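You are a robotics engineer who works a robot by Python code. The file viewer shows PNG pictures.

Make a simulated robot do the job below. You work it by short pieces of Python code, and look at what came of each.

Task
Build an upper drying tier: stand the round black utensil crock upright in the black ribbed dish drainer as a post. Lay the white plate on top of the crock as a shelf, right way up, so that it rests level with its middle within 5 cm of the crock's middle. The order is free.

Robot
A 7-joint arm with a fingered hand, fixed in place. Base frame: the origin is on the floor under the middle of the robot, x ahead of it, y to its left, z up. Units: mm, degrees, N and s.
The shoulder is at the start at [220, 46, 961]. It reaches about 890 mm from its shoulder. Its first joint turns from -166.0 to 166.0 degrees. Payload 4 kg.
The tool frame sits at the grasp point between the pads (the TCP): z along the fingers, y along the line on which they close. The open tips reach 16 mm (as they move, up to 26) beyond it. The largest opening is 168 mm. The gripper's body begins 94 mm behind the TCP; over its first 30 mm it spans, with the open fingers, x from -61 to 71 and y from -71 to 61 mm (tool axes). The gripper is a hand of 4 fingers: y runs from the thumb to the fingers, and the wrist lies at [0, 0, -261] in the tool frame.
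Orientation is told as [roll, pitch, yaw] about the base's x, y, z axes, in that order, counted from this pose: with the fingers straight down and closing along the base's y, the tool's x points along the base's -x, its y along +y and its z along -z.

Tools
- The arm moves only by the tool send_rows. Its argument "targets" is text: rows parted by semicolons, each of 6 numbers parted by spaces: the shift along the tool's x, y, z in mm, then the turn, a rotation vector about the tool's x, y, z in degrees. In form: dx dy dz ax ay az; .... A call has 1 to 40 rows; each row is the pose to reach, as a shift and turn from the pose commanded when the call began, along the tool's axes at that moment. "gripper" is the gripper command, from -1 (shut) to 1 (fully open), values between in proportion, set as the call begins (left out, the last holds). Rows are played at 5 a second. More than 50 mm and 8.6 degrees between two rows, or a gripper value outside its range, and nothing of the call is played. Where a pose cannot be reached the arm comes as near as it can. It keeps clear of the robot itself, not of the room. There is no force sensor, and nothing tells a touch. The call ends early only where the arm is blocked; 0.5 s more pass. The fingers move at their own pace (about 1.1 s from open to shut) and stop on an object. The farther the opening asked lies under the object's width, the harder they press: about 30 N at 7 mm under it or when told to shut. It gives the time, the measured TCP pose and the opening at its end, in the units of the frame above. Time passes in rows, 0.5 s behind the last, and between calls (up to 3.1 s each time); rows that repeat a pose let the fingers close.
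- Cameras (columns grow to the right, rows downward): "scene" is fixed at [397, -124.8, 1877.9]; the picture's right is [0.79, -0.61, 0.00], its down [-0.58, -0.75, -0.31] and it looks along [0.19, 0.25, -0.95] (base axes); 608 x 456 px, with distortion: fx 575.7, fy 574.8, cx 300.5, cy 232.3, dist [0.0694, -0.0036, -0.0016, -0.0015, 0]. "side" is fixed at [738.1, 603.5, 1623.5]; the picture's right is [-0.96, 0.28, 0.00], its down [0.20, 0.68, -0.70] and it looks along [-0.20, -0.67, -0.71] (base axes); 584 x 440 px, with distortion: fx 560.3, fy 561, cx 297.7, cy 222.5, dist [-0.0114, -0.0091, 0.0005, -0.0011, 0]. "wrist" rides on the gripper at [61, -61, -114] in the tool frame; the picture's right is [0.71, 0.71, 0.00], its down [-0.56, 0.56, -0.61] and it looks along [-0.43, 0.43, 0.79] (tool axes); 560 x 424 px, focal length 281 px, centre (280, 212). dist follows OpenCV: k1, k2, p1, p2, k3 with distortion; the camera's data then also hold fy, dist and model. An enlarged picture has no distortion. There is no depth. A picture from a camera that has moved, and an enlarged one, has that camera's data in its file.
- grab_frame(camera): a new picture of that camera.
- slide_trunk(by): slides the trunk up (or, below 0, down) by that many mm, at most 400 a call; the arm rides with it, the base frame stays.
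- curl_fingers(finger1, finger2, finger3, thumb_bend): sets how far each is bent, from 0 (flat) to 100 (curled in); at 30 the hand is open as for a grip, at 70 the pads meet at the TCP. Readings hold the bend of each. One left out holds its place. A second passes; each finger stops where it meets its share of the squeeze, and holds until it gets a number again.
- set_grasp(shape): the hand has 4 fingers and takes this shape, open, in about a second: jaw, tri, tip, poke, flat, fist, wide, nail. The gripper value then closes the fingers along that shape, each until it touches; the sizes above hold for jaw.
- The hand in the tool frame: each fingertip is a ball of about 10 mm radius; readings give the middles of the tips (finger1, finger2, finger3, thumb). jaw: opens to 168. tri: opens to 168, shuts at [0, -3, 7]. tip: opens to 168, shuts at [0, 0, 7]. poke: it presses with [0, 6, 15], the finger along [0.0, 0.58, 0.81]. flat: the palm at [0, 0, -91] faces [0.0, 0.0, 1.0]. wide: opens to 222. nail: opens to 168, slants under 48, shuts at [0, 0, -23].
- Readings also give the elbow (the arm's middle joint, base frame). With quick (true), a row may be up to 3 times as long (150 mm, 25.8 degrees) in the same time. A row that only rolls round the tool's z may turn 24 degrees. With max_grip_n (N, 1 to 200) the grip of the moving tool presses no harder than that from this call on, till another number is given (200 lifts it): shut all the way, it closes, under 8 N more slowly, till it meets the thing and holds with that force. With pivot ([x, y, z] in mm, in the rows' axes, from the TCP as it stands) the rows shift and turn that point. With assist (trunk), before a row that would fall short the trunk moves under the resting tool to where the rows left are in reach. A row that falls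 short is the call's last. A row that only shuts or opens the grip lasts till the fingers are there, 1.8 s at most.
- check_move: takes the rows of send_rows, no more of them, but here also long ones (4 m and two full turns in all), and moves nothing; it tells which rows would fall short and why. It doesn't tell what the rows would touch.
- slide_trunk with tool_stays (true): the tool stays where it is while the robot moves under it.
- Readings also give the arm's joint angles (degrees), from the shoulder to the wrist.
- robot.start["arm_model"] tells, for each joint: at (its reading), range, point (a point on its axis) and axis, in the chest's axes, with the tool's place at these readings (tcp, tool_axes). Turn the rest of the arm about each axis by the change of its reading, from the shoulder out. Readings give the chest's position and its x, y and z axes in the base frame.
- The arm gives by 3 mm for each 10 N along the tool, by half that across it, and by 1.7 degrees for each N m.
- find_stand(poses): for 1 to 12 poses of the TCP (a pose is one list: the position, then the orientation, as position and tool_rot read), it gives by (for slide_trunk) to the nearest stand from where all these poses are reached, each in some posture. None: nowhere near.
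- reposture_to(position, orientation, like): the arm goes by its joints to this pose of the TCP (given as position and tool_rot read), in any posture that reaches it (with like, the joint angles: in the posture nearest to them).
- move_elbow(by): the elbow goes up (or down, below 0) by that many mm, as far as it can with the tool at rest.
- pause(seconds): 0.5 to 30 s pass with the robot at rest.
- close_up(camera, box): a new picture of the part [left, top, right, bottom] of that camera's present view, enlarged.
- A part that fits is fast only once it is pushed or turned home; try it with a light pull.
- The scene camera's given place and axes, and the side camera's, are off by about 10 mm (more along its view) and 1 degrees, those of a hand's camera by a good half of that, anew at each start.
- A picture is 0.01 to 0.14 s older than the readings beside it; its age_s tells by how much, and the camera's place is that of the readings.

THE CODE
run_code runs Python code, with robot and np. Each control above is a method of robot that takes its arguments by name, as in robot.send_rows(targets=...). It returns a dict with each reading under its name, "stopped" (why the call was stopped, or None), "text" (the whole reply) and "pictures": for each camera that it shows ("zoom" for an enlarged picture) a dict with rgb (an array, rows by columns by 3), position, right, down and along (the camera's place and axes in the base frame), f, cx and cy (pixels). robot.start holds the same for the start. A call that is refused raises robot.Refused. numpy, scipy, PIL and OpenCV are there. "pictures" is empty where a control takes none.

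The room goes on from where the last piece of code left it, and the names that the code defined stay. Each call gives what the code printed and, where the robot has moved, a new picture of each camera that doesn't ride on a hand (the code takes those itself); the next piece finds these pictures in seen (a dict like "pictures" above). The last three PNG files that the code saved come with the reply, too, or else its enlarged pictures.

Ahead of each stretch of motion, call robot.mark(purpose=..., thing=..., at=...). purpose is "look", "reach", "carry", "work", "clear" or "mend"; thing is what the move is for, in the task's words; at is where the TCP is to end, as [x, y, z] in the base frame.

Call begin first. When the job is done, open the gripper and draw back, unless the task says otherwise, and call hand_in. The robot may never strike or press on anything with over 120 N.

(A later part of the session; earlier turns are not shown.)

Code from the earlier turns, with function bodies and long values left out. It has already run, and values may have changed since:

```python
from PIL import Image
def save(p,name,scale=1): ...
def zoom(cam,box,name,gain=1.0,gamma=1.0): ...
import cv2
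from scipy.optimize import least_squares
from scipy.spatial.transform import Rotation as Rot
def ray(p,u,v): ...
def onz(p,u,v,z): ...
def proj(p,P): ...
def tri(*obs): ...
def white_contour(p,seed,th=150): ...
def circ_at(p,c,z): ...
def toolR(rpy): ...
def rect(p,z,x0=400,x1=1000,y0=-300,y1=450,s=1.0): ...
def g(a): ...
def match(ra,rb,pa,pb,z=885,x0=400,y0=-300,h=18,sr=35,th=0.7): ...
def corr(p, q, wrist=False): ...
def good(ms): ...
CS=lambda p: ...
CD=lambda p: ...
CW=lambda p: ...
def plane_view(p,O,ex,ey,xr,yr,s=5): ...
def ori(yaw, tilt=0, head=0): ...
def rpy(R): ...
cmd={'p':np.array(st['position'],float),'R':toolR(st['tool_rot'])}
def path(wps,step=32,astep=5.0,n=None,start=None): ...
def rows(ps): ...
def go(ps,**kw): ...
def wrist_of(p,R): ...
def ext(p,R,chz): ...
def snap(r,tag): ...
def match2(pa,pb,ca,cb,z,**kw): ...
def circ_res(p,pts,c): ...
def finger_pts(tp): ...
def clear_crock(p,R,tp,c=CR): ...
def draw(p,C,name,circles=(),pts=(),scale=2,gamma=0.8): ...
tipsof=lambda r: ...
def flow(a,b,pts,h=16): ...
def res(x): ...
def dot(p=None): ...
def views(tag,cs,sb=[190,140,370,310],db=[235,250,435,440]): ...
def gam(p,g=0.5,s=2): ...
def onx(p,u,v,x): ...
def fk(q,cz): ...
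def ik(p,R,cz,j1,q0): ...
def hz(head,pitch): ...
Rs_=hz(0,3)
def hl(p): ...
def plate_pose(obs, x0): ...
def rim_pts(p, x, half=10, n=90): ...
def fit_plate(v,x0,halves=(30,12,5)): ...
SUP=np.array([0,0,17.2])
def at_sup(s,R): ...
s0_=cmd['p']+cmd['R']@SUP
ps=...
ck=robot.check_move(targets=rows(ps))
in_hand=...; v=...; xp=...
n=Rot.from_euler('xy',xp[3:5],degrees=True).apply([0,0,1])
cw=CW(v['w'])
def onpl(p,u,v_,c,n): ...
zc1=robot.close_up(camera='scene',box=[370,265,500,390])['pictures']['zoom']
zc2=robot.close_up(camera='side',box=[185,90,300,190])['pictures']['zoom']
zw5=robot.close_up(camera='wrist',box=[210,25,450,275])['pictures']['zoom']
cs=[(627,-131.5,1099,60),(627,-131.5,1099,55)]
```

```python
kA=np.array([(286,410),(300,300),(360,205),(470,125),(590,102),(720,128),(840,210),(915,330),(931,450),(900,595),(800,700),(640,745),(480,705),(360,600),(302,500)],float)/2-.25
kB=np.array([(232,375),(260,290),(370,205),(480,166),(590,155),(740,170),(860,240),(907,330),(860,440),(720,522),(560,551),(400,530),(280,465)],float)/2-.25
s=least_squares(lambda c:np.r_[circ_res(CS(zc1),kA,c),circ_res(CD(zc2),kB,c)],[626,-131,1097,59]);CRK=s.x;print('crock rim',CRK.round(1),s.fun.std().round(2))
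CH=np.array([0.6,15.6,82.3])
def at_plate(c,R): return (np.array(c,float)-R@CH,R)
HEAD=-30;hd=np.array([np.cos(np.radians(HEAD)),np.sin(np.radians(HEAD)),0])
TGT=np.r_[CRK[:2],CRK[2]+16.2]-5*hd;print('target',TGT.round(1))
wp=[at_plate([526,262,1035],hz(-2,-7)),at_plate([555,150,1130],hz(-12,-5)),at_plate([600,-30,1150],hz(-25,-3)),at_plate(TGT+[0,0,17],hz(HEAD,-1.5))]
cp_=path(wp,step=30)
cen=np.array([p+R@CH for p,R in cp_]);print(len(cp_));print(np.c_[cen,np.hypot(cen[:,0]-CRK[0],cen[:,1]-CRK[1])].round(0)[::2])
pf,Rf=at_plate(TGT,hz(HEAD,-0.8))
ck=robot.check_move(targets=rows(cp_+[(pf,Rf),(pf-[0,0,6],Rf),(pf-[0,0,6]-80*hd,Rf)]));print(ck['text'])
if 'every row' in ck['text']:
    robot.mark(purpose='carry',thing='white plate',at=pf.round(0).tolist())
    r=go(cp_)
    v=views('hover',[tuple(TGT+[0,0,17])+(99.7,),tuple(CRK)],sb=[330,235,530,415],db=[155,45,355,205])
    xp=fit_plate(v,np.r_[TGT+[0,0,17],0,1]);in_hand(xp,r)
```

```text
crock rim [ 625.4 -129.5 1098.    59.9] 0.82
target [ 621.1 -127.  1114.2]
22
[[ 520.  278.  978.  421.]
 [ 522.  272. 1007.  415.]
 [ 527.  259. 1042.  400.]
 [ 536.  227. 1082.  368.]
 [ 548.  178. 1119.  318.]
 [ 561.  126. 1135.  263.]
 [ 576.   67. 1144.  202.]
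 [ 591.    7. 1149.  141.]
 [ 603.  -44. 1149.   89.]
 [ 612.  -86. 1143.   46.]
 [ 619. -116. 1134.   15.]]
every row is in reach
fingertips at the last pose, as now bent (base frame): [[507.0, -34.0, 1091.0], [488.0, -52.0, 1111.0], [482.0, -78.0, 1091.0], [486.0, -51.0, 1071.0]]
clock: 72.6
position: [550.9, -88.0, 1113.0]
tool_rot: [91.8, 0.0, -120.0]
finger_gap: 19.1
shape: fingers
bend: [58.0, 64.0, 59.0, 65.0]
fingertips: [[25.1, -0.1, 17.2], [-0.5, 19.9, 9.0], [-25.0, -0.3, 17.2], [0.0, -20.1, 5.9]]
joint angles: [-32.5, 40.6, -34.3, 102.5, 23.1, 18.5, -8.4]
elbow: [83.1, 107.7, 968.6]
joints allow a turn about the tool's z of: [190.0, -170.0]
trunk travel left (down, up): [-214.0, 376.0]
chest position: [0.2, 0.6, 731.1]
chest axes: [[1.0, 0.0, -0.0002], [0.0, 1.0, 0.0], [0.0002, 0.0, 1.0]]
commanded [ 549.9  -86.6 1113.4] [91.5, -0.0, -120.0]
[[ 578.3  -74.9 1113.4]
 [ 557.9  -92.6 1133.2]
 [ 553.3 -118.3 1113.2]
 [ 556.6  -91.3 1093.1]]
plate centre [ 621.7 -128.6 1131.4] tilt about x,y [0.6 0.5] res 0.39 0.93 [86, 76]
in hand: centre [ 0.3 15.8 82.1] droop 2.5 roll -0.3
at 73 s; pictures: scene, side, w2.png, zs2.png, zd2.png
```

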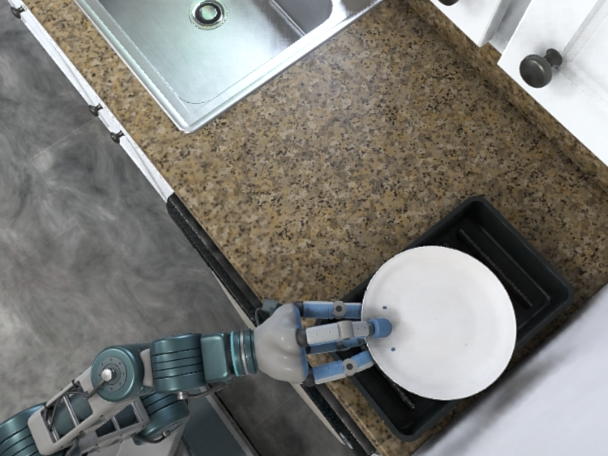

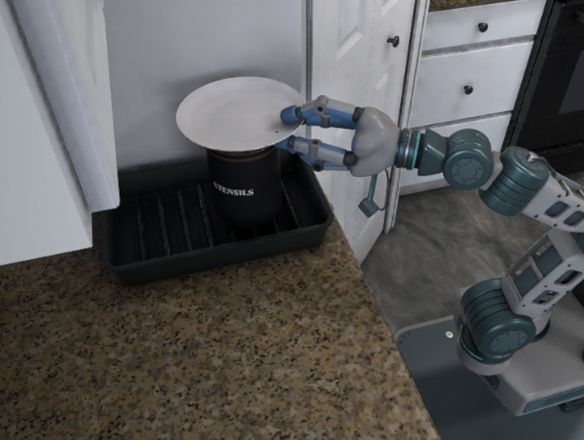

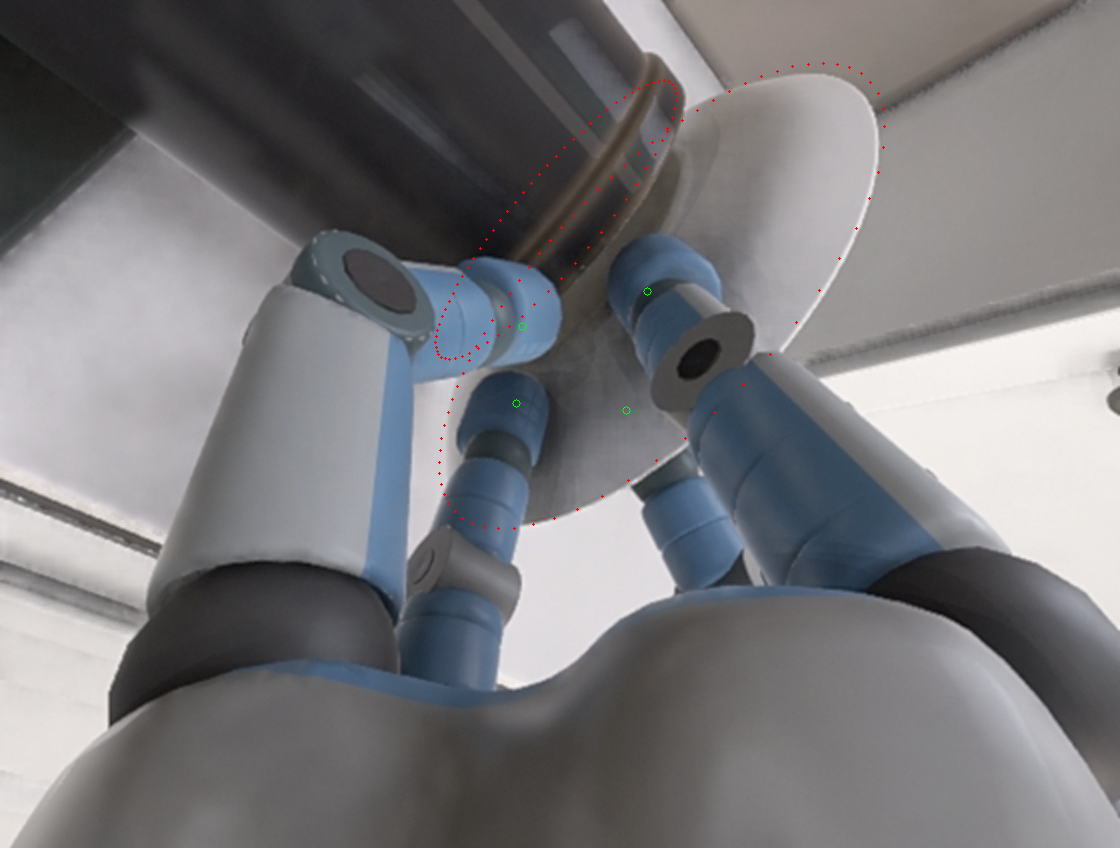

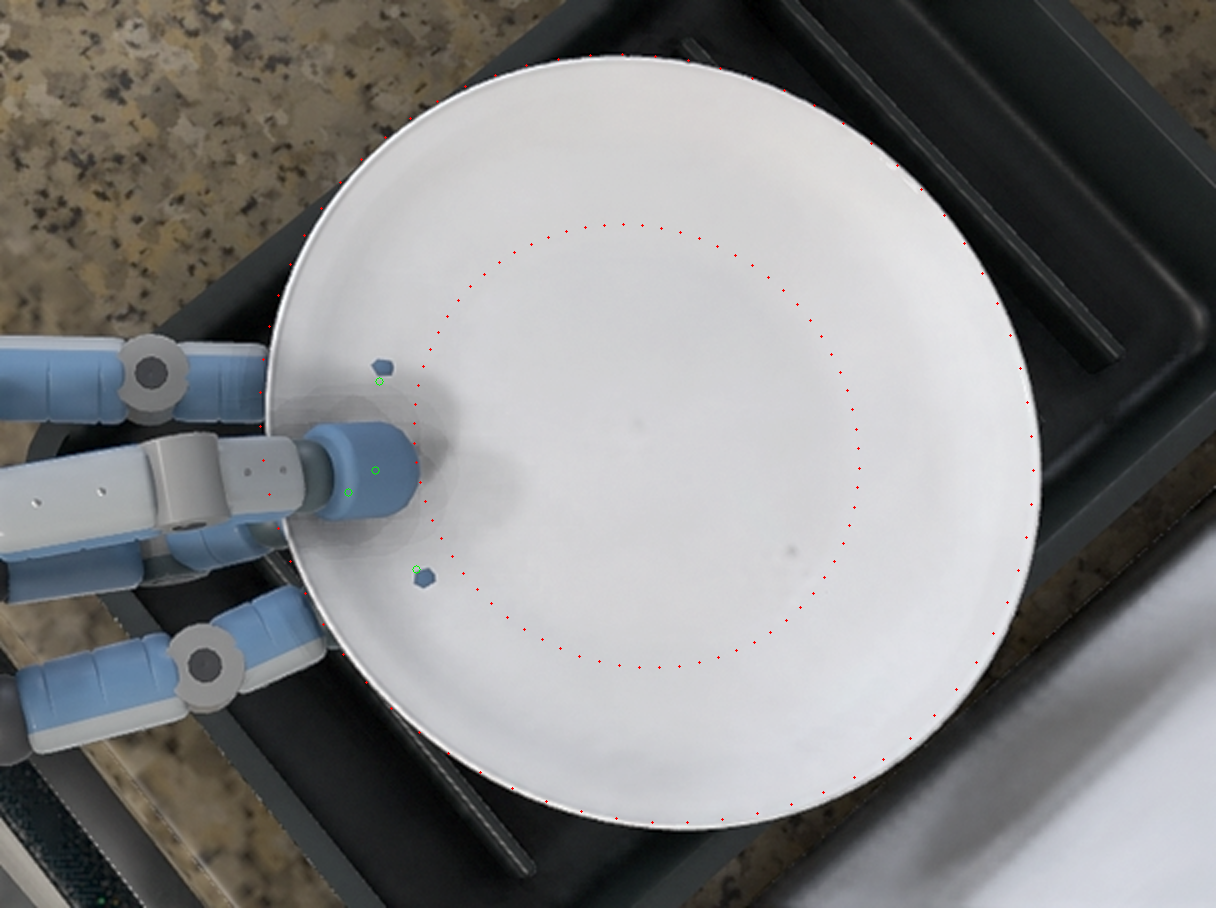

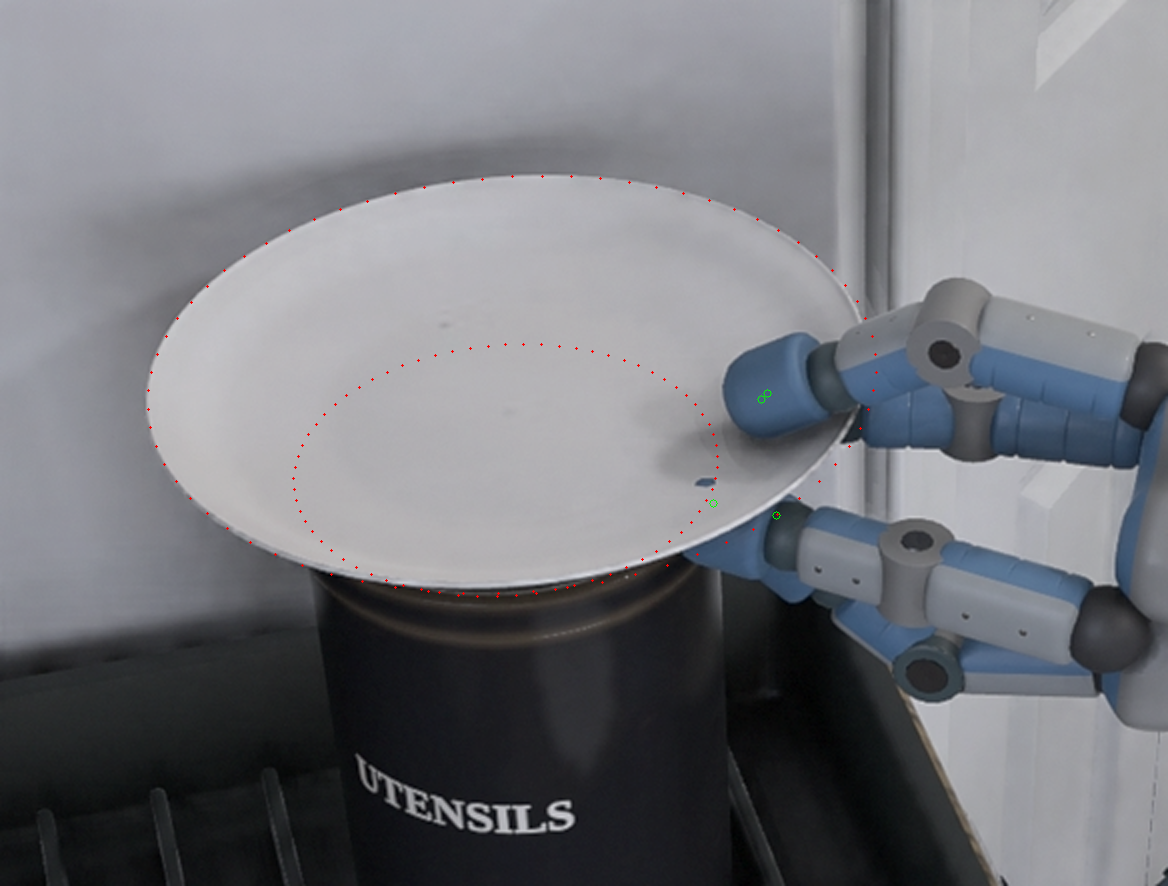

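```python
T2=TGT-1.5*hd+1.0*np.array([0.5,0.866,0])
ps=[at_plate(T2+[0,0,dz_],hz(HEAD,pt)) for dz_,pt in ((14.5,-1.4),(10,-1.2),(6,-1.0),(3,-0.9),(1.2,-0.8))]
r=go(ps)
v=views('seat',[tuple(T2+[0,0,1])+(99.7,),tuple(CRK)],sb=[330,235,530,415],db=[155,55,355,215])
xp=fit_plate(v,np.r_[T2+[0,0,1],0.5,1]);in_hand(xp,r)
zw6=robot.close_up(camera='wrist',box=[230,20,450,220])['pictures']['zoom'];save(zw6,'w2.png',2)
```

```text
clock: 74.0
position: [547.8, -85.6, 1098.6]
tool_rot: [90.8, -0.1, -120.1]
finger_gap: 19.1
shape: fingers
bend: [58.0, 64.0, 59.0, 65.0]
fingertips: [[25.1, -0.1, 17.2], [-0.5, 19.9, 9.0], [-25.0, -0.3, 17.2], [0.0, -20.1, 5.9]]
joint angles: [-33.2, 40.7, -35.4, 105.4, 23.6, 17.6, -7.9]
elbow: [78.1, 108.2, 965.5]
joints allow a turn about the tool's z of: [190.0, -170.0]
trunk travel left (down, up): [-214.0, 376.0]
chest position: [0.1, 0.6, 731.1]
chest axes: [[1.0, 0.0, -0.0002], [0.0, 1.0, -0.0001], [0.0002, 0.0001, 1.0]]
commanded [ 548.9  -84.9 1098.6] [90.8, 0.0, -120.0]
[[ 575.3  -72.5 1098.7]
 [ 555.1  -90.4 1118.6]
 [ 550.1 -115.9 1098.6]
 [ 553.1  -88.7 1078.6]]
plate centre [ 621.  -126.5 1116.2] tilt about x,y [0.9 1.2] res 0.37 0.92 [86, 77]
in hand: centre [ 1.3 16.4 84.1] droop 2.3 roll -0.2
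at 74 s; pictures: scene, side, zs2.png, zd2.png, w2.png
```

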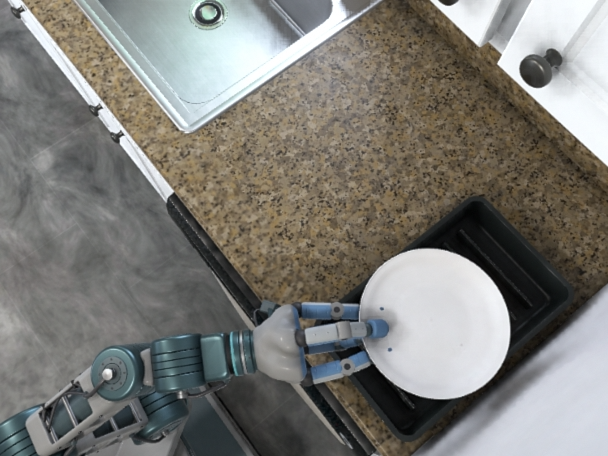

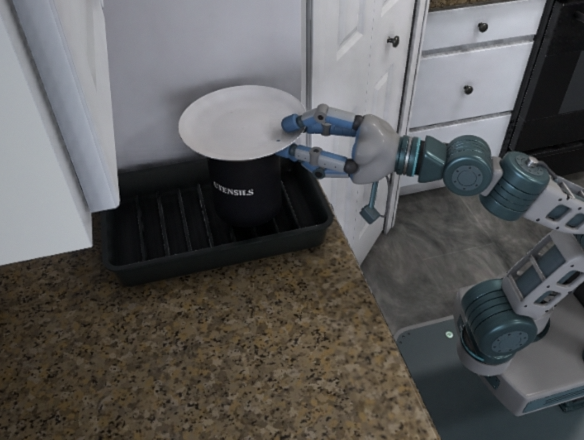

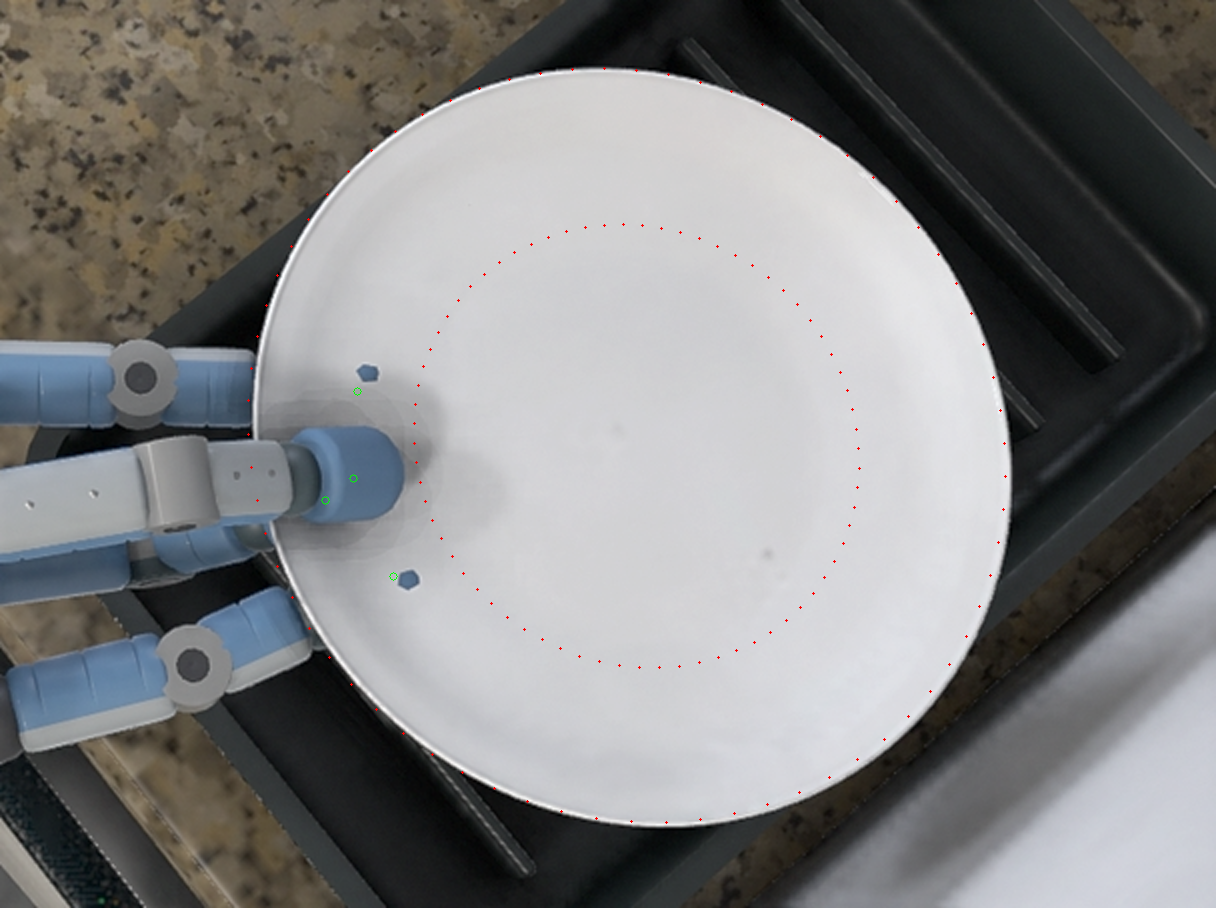

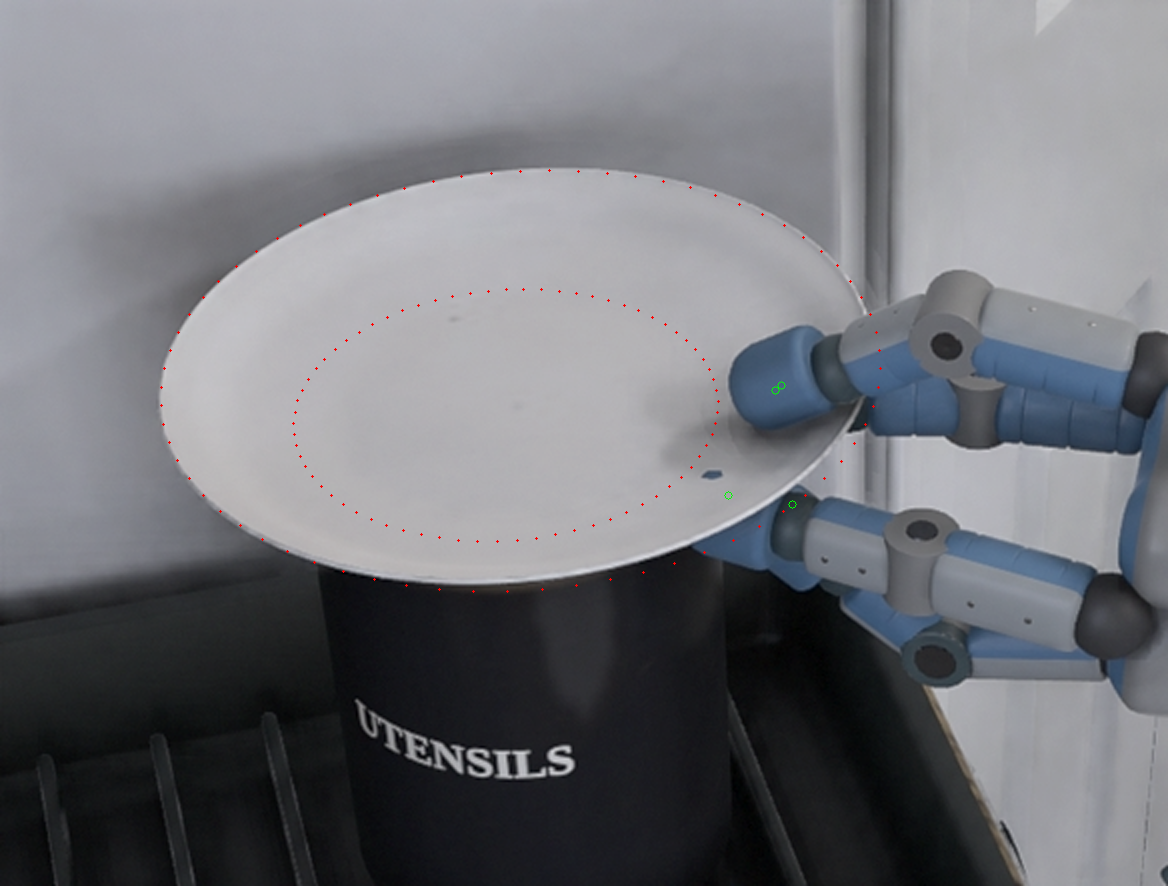

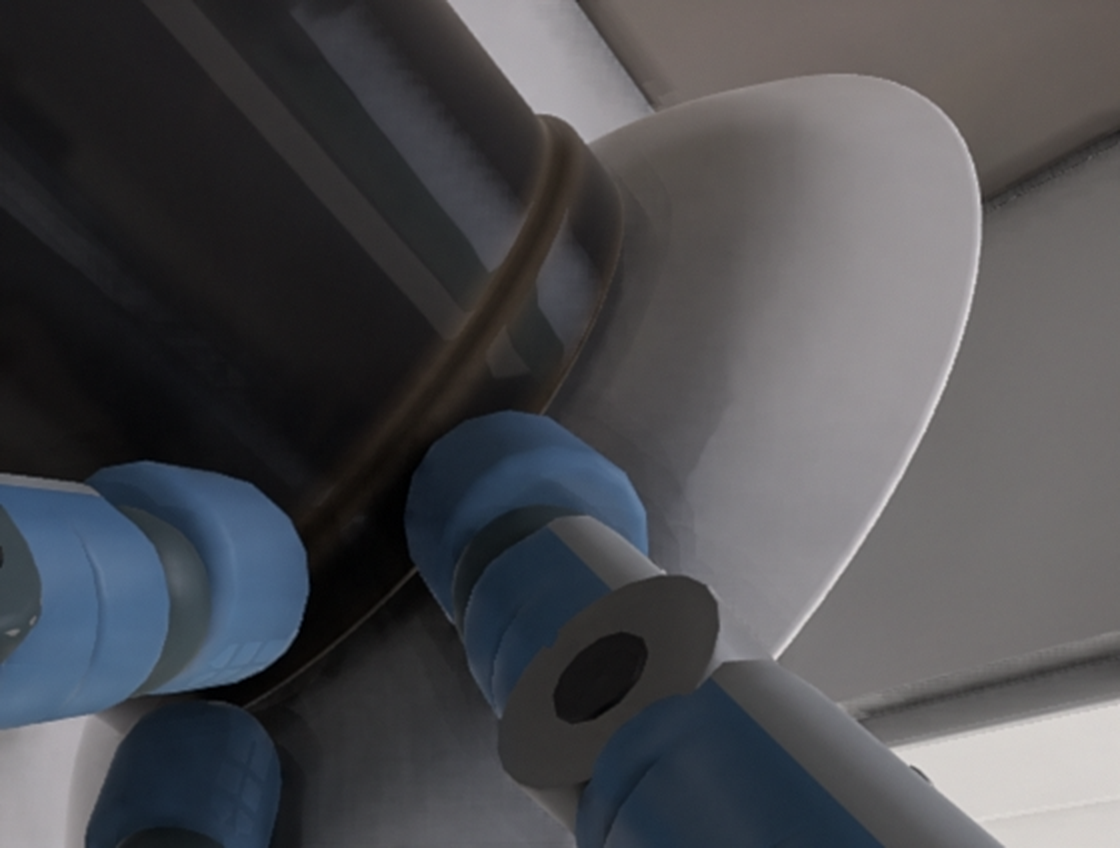

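```python
r=go([at_plate(T2+[0,0,dz_],hz(HEAD,-0.8)) for dz_ in (0,-1.2)])
v=views('seat2',[tuple(CRK)],sb=[330,235,530,415],db=[155,55,355,215])
xp=fit_plate(v,xp-[0,0,2,0,0]);in_hand(xp,r)
zw7=robot.close_up(camera='wrist',box=[230,20,450,220])['pictures']['zoom']
A=cv2.cvtColor(np.asarray(zw6['rgb']),cv2.COLOR_RGB2GRAY);B=cv2.cvtColor(np.asarray(zw7['rgb']),cv2.COLOR_RGB2GRAY)
Image.fromarray(cv2.resize(np.dstack([A,B,B]),None,fx=2,fy=2)).save('w2.png')
```

```text
clock: 74.7
position: [547.4, -85.7, 1096.7]
tool_rot: [91.0, -0.1, -119.9]
finger_gap: 19.1
shape: fingers
bend: [58.0, 64.0, 59.0, 65.0]
fingertips: [[25.1, -0.1, 17.2], [-0.5, 19.9, 9.0], [-25.0, -0.3, 17.2], [0.0, -20.1, 5.9]]
joint angles: [-33.2, 40.6, -35.8, 106.2, 23.5, 16.9, -7.7]
elbow: [76.9, 105.7, 964.2]
joints allow a turn about the tool's z of: [190.0, -170.0]
trunk travel left (down, up): [-214.0, 376.0]
chest position: [0.0, 0.7, 731.2]
chest axes: [[1.0, 0.0, 0.0], [0.0, 1.0, -0.0001], [0.0, 0.0001, 1.0]]
commanded [ 548.9  -84.9 1096.2] [90.8, 0.0, -120.0]
[[ 574.8  -72.5 1096.9]
 [ 554.7  -90.4 1116.8]
 [ 549.9 -115.9 1096.7]
 [ 552.8  -88.8 1076.7]]
plate centre [ 619.9 -125.8 1116.4] tilt about x,y [0.4 0.1] res 0.36 0.9 [86, 76]
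in hand: centre [ 1.3 18.3 83.2] droop 1.3 roll -0.4
at 75 s; pictures: scene, side, zs2.png, zd2.png, w2.png
```

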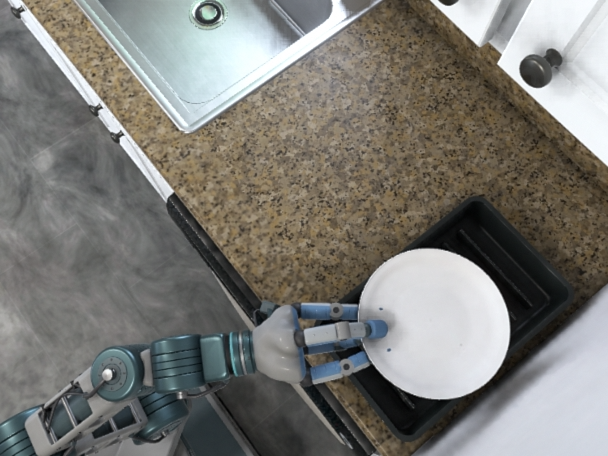

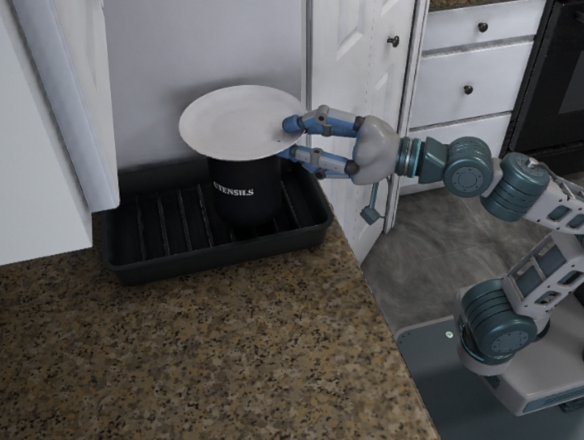

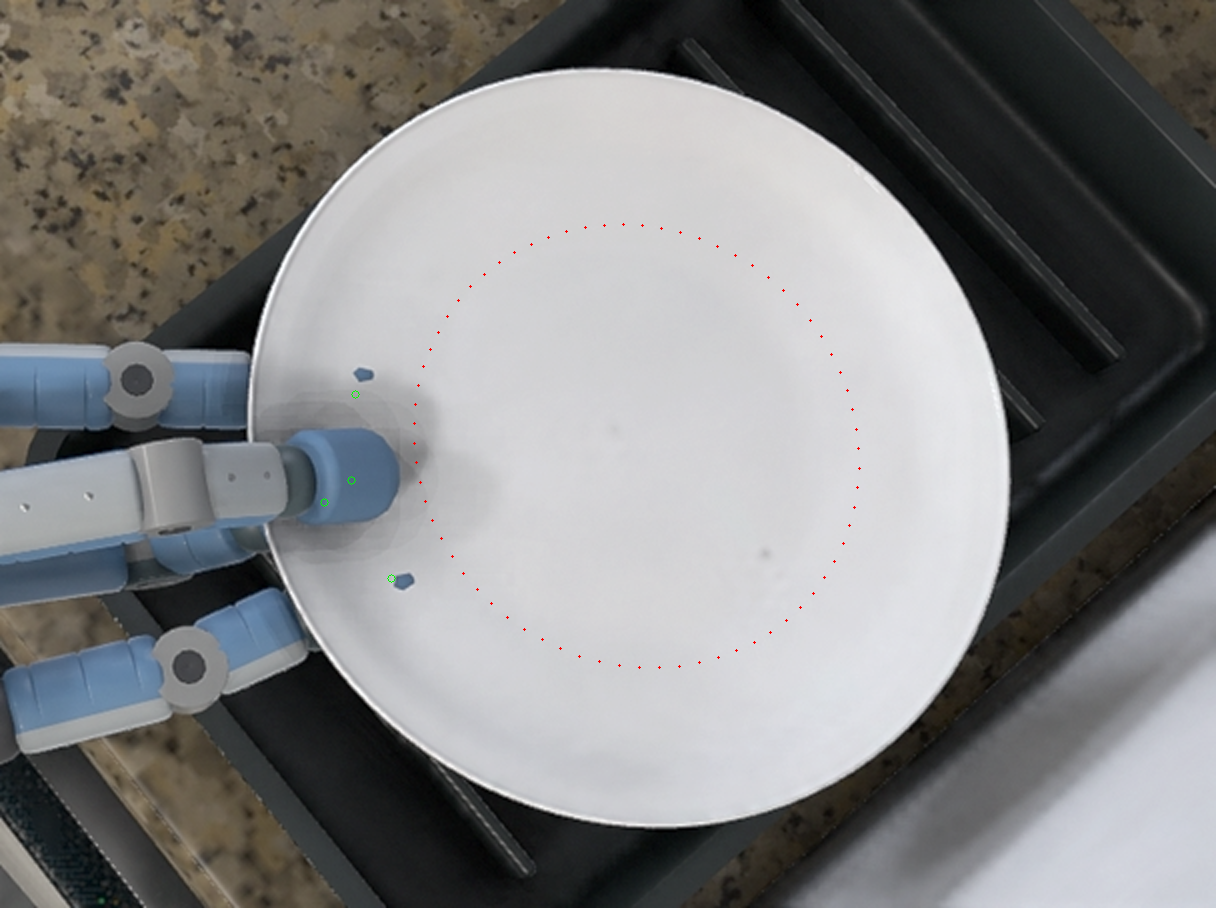

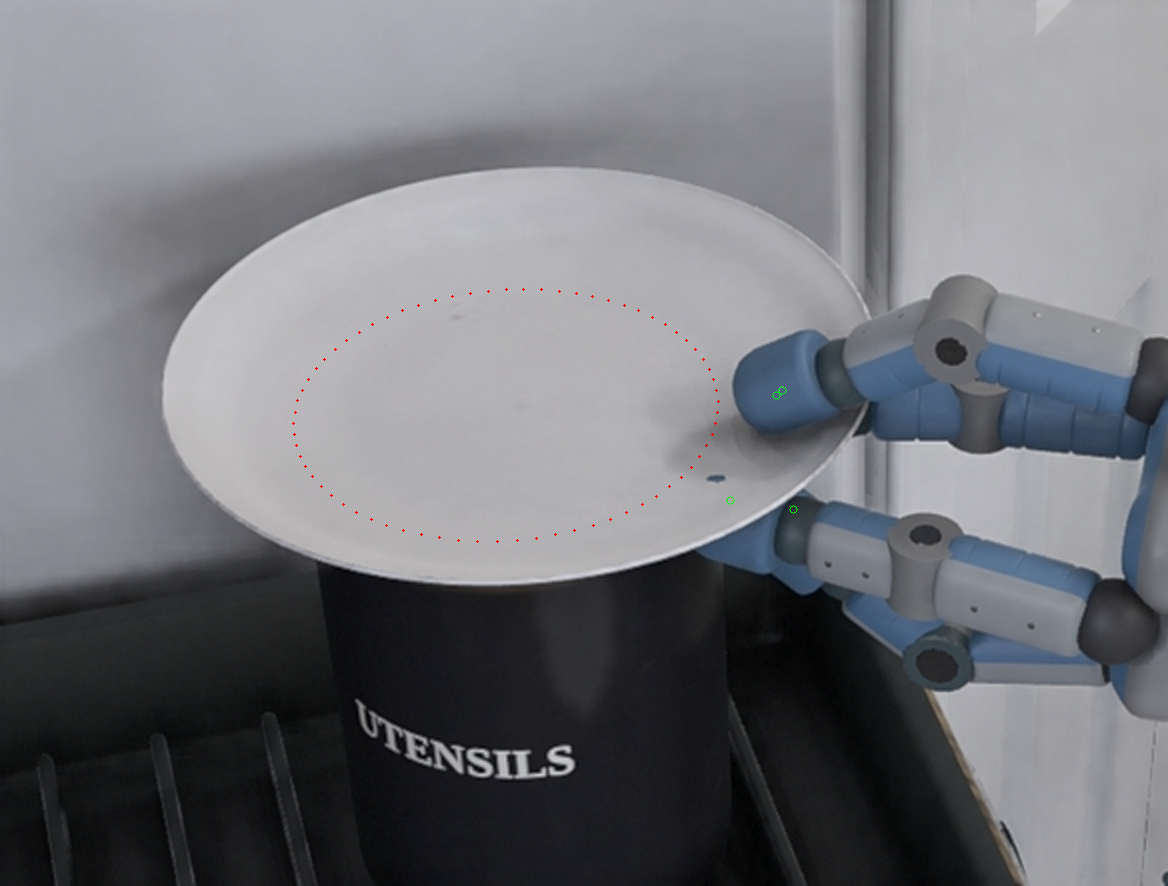

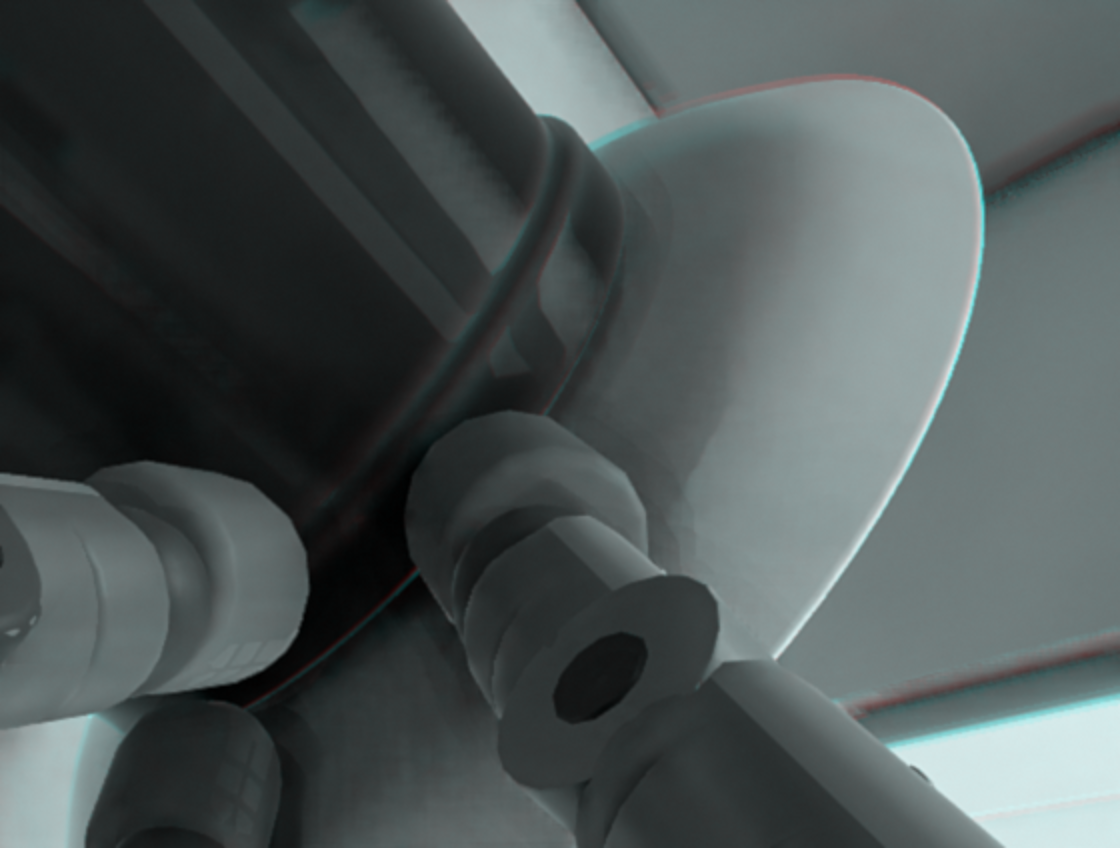

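```python
p0=cmd['p'].copy();Rn=cmd['R']
pe=p0-95*hd+[0,0,-8]
robot.mark(purpose='clear',thing='white plate',at=pe.round(0).tolist())
r=robot.curl_fingers(finger2=40);print(r['text'])
v=views('letgo',[tuple(CRK)],sb=[330,235,530,415],db=[155,55,355,215])
xp=fit_plate(v,xp)
T=tipsof(r)
ps=[(p0-a*hd+[0,0,-b],Rn) for a,b in ((0,2.5),(2,5),(9,7),(23,8),(45,8),(68,8),(86,8),(95,8))]
ck=robot.check_move(targets=rows(ps));print(ck['text'])
if 'every row' in ck['text'] and T[1,2]>1140 and abs(xp[3:]).max()<6:
    r=go(ps)
    v=views('out',[tuple(CRK)],sb=[330,235,530,415],db=[140,55,370,270])
    xp=fit_plate(v,xp)
```

```text
clock: 76.0
position: [549.1, -85.7, 1096.7]
tool_rot: [91.0, 0.0, -119.9]
finger_gap: 19.1
shape: fingers
bend: [58.0, 47.0, 59.0, 65.0]
fingertips: [[25.1, -0.1, 17.2], [-0.4, 57.0, 9.9], [-25.0, -0.3, 17.2], [0.0, -20.1, 5.9]]
joint angles: [-33.2, 40.6, -35.7, 106.2, 23.6, 17.2, -7.7]
elbow: [76.9, 105.7, 964.2]
trunk travel left (down, up): [-214.0, 376.0]
chest position: [0.0, 0.7, 731.1]
chest axes: [[1.0, 0.0, 0.0], [0.0, 1.0, -0.0001], [0.0, 0.0001, 1.0]]
[[ 576.5  -72.5 1096.9]
 [ 556.6  -90.5 1153.9]
 [ 551.6 -115.9 1096.7]
 [ 554.5  -88.8 1076.7]]
plate centre [ 620.2 -126.1 1115.9] tilt about x,y [0.9 0.9] res 0.37 0.91 [87, 80]
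every row is in reach
fingertips at the last pose, as now bent (base frame): [[494.0, -25.0, 1088.0], [474.0, -43.0, 1145.0], [469.0, -69.0, 1088.0], [472.0, -42.0, 1068.0]]
clock: 78.6
position: [465.0, -38.4, 1087.0]
tool_rot: [91.0, -0.1, -119.9]
finger_gap: 19.1
shape: fingers
bend: [58.0, 40.0, 59.0, 65.0]
fingertips: [[25.1, -0.1, 17.2], [0.3, 72.1, 7.7], [-25.0, -0.3, 17.2], [0.0, -20.1, 5.9]]
joint angles: [-51.2, 40.3, -45.2, 110.8, 43.2, 17.4, -16.5]
elbow: [4.9, 99.0, 939.2]
joints allow a turn about the tool's z of: [200.0, 0.0]
trunk travel left (down, up): [-214.0, 376.0]
chest position: [0.0, 0.7, 731.3]
chest axes: [[1.0, 0.0, 0.0], [0.0, 1.0, -0.0001], [0.0, 0.0001, 1.0]]
commanded [ 466.7  -37.4 1088.2] [90.8, 0.0, -120.0]
[[ 492.4  -25.2 1087.2]
 [ 470.8  -41.2 1159.2]
 [ 467.5  -68.6 1087. ]
 [ 470.4  -41.5 1067. ]]
plate centre [ 620.2 -126.  1116. ] tilt about x,y [0.8 1. ] res 0.36 0.89 [90, 76]
at 79 s; pictures: scene, side, w2.png, zs2.png, zd2.png
```

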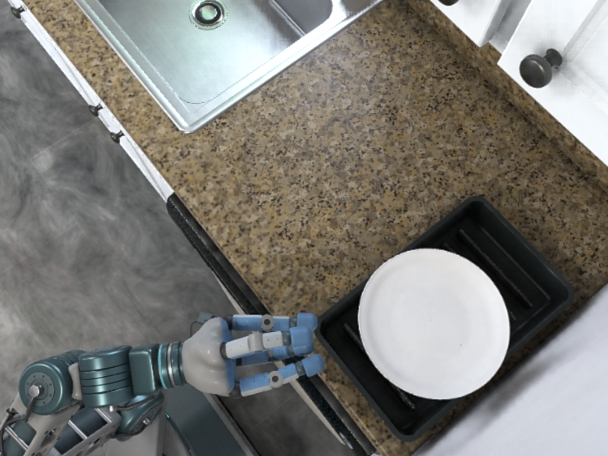

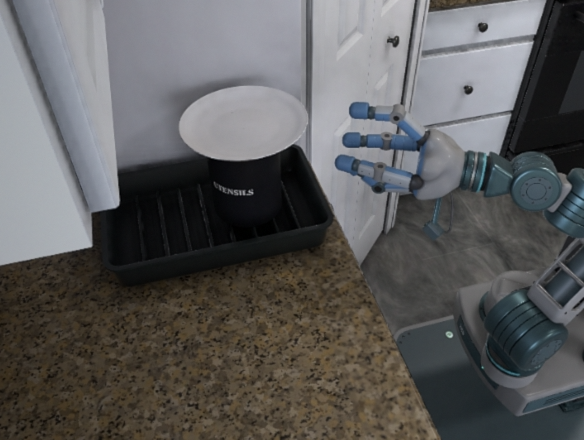

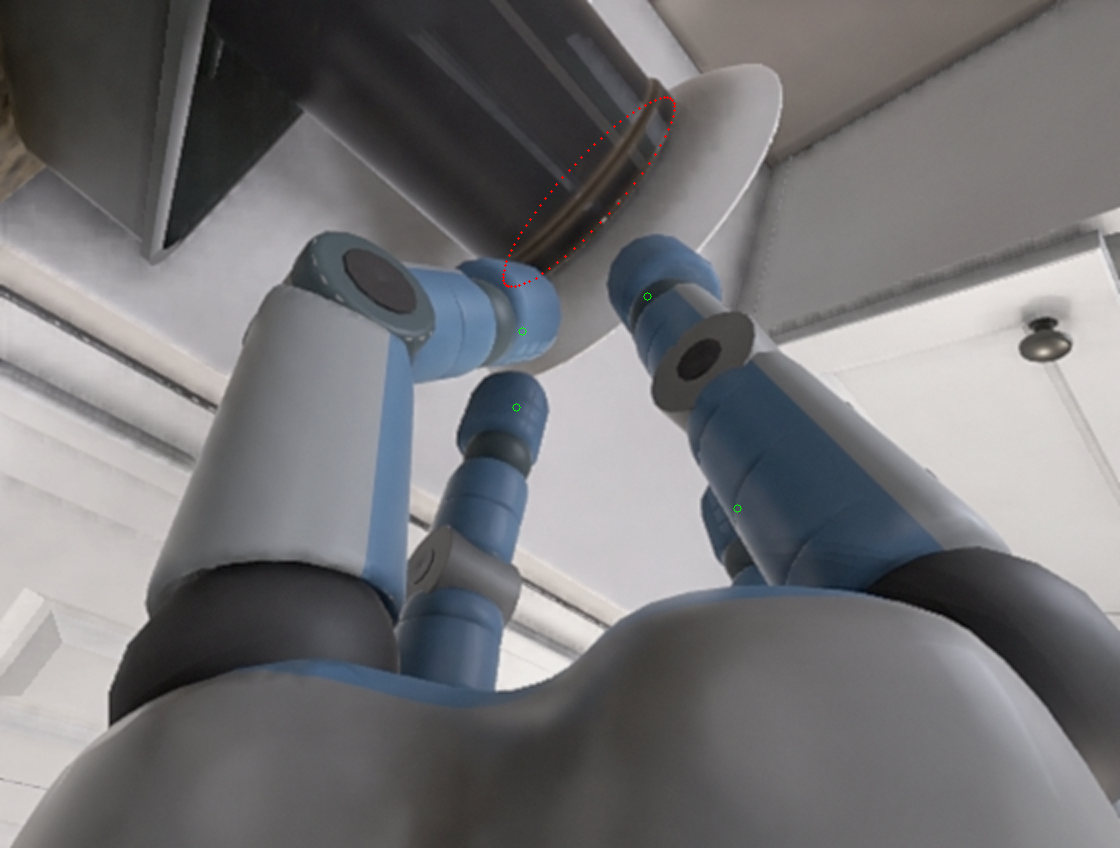

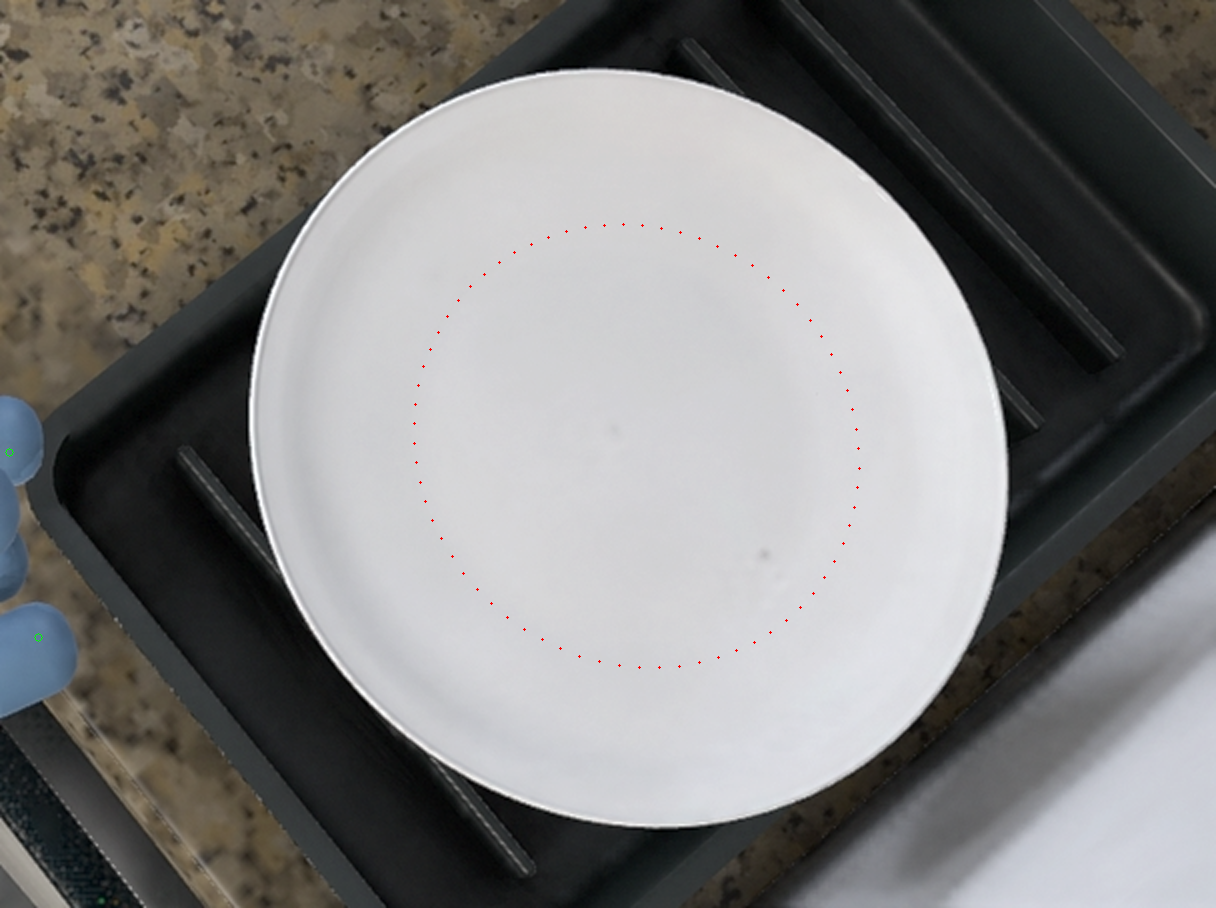

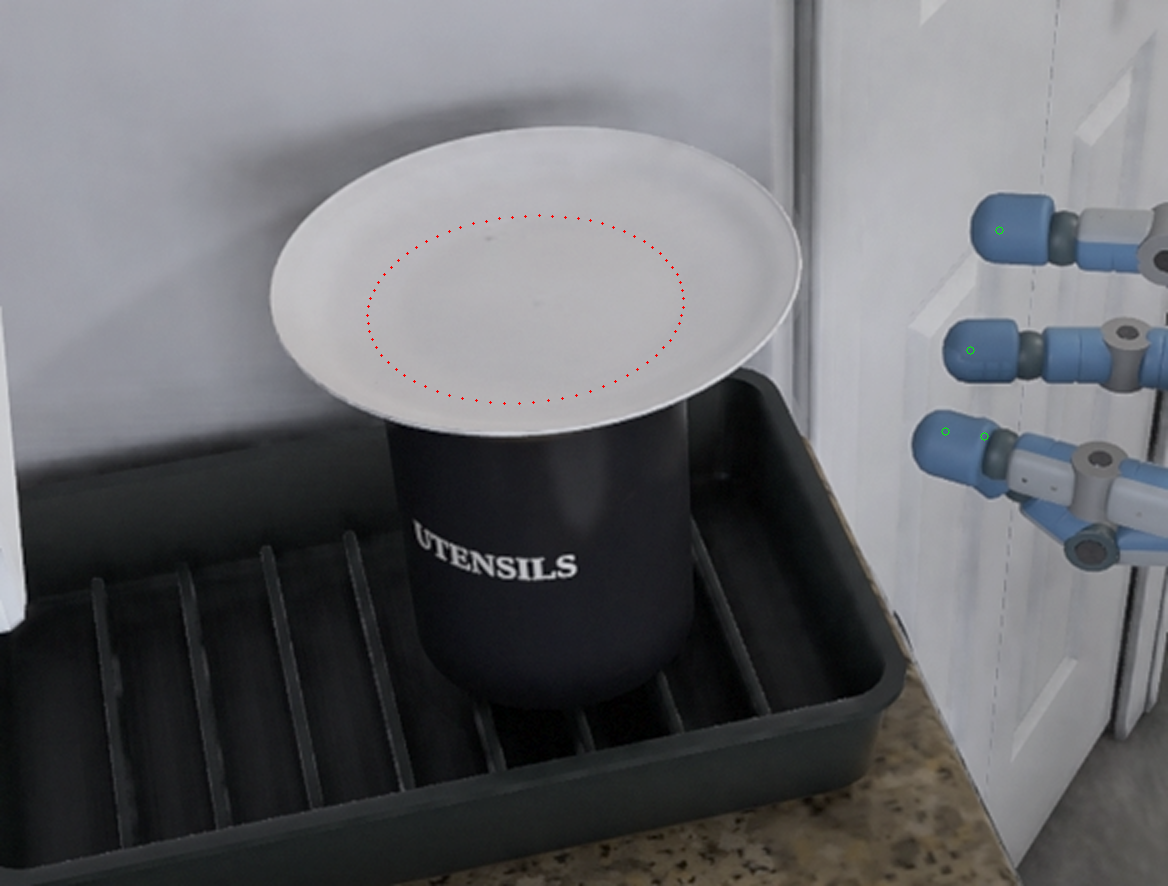

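```python
pe=cmd['p']-50*hd+[0,0,15]
robot.mark(purpose='clear',thing='white plate',at=pe.round(0).tolist())
ps=path([(pe,cmd['R'])],step=22)
ck=robot.check_move(targets=rows(ps));print(ck['text'])
r=robot.set_grasp(shape='jaw')
if 'every row' in ck['text']: r=go(ps,gripper=1)
v=views('final',[tuple(CRK)],sb=[330,235,530,415],db=[140,55,370,270])
xp=fit_plate(v,xp)
print('offset from crock middle',np.hypot(*(xp[:2]-CRK[:2])).round(1),'tilt',np.hypot(*xp[3:]).round(1))
```

```text
every row is in reach
fingertips at the last pose, as now bent (base frame): [[450.0, 0.0, 1103.0], [428.0, -16.0, 1175.0], [425.0, -44.0, 1103.0], [428.0, -17.0, 1083.0]]
clock: 80.9
position: [422.9, -13.8, 1101.8]
tool_rot: [91.0, 0.0, -119.9]
finger_gap: 168.1
shape: jaw
bend: [30.0, 30.0, 30.0, 30.0]
fingertips: [[93.0, -0.1, 7.2], [0.4, 93.1, 7.0], [-94.7, -0.2, 7.0], [0.5, -93.3, 7.2]]
joint angles: [-67.5, 45.4, -43.2, 104.9, 55.2, 16.2, -22.9]
elbow: [-19.2, 97.5, 944.6]
joints allow a turn about the tool's z of: [200.0, 0.0]
trunk travel left (down, up): [-214.0, 376.0]
chest position: [0.0, 0.6, 730.6]
chest axes: [[1.0, 0.0, -0.0001], [0.0, 1.0, -0.0001], [0.0001, 0.0001, 1.0]]
commanded [ 423.3  -12.4 1103.2] [90.8, 0.0, -120.0]
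[[ 475.5   63.2 1101.8]
 [ 427.8  -16.1 1195. ]
 [ 381.8  -99.4 1101.7]
 [ 430.8  -17.8 1008.6]]
plate centre [ 620.1 -125.9 1116.1] tilt about x,y [0.8 0.9] res 0.33 0.9 [90, 75]
offset from crock middle 6.4 tilt 1.2
at 81 s; pictures: scene, side, w2.png, zs2.png, zd2.png
```

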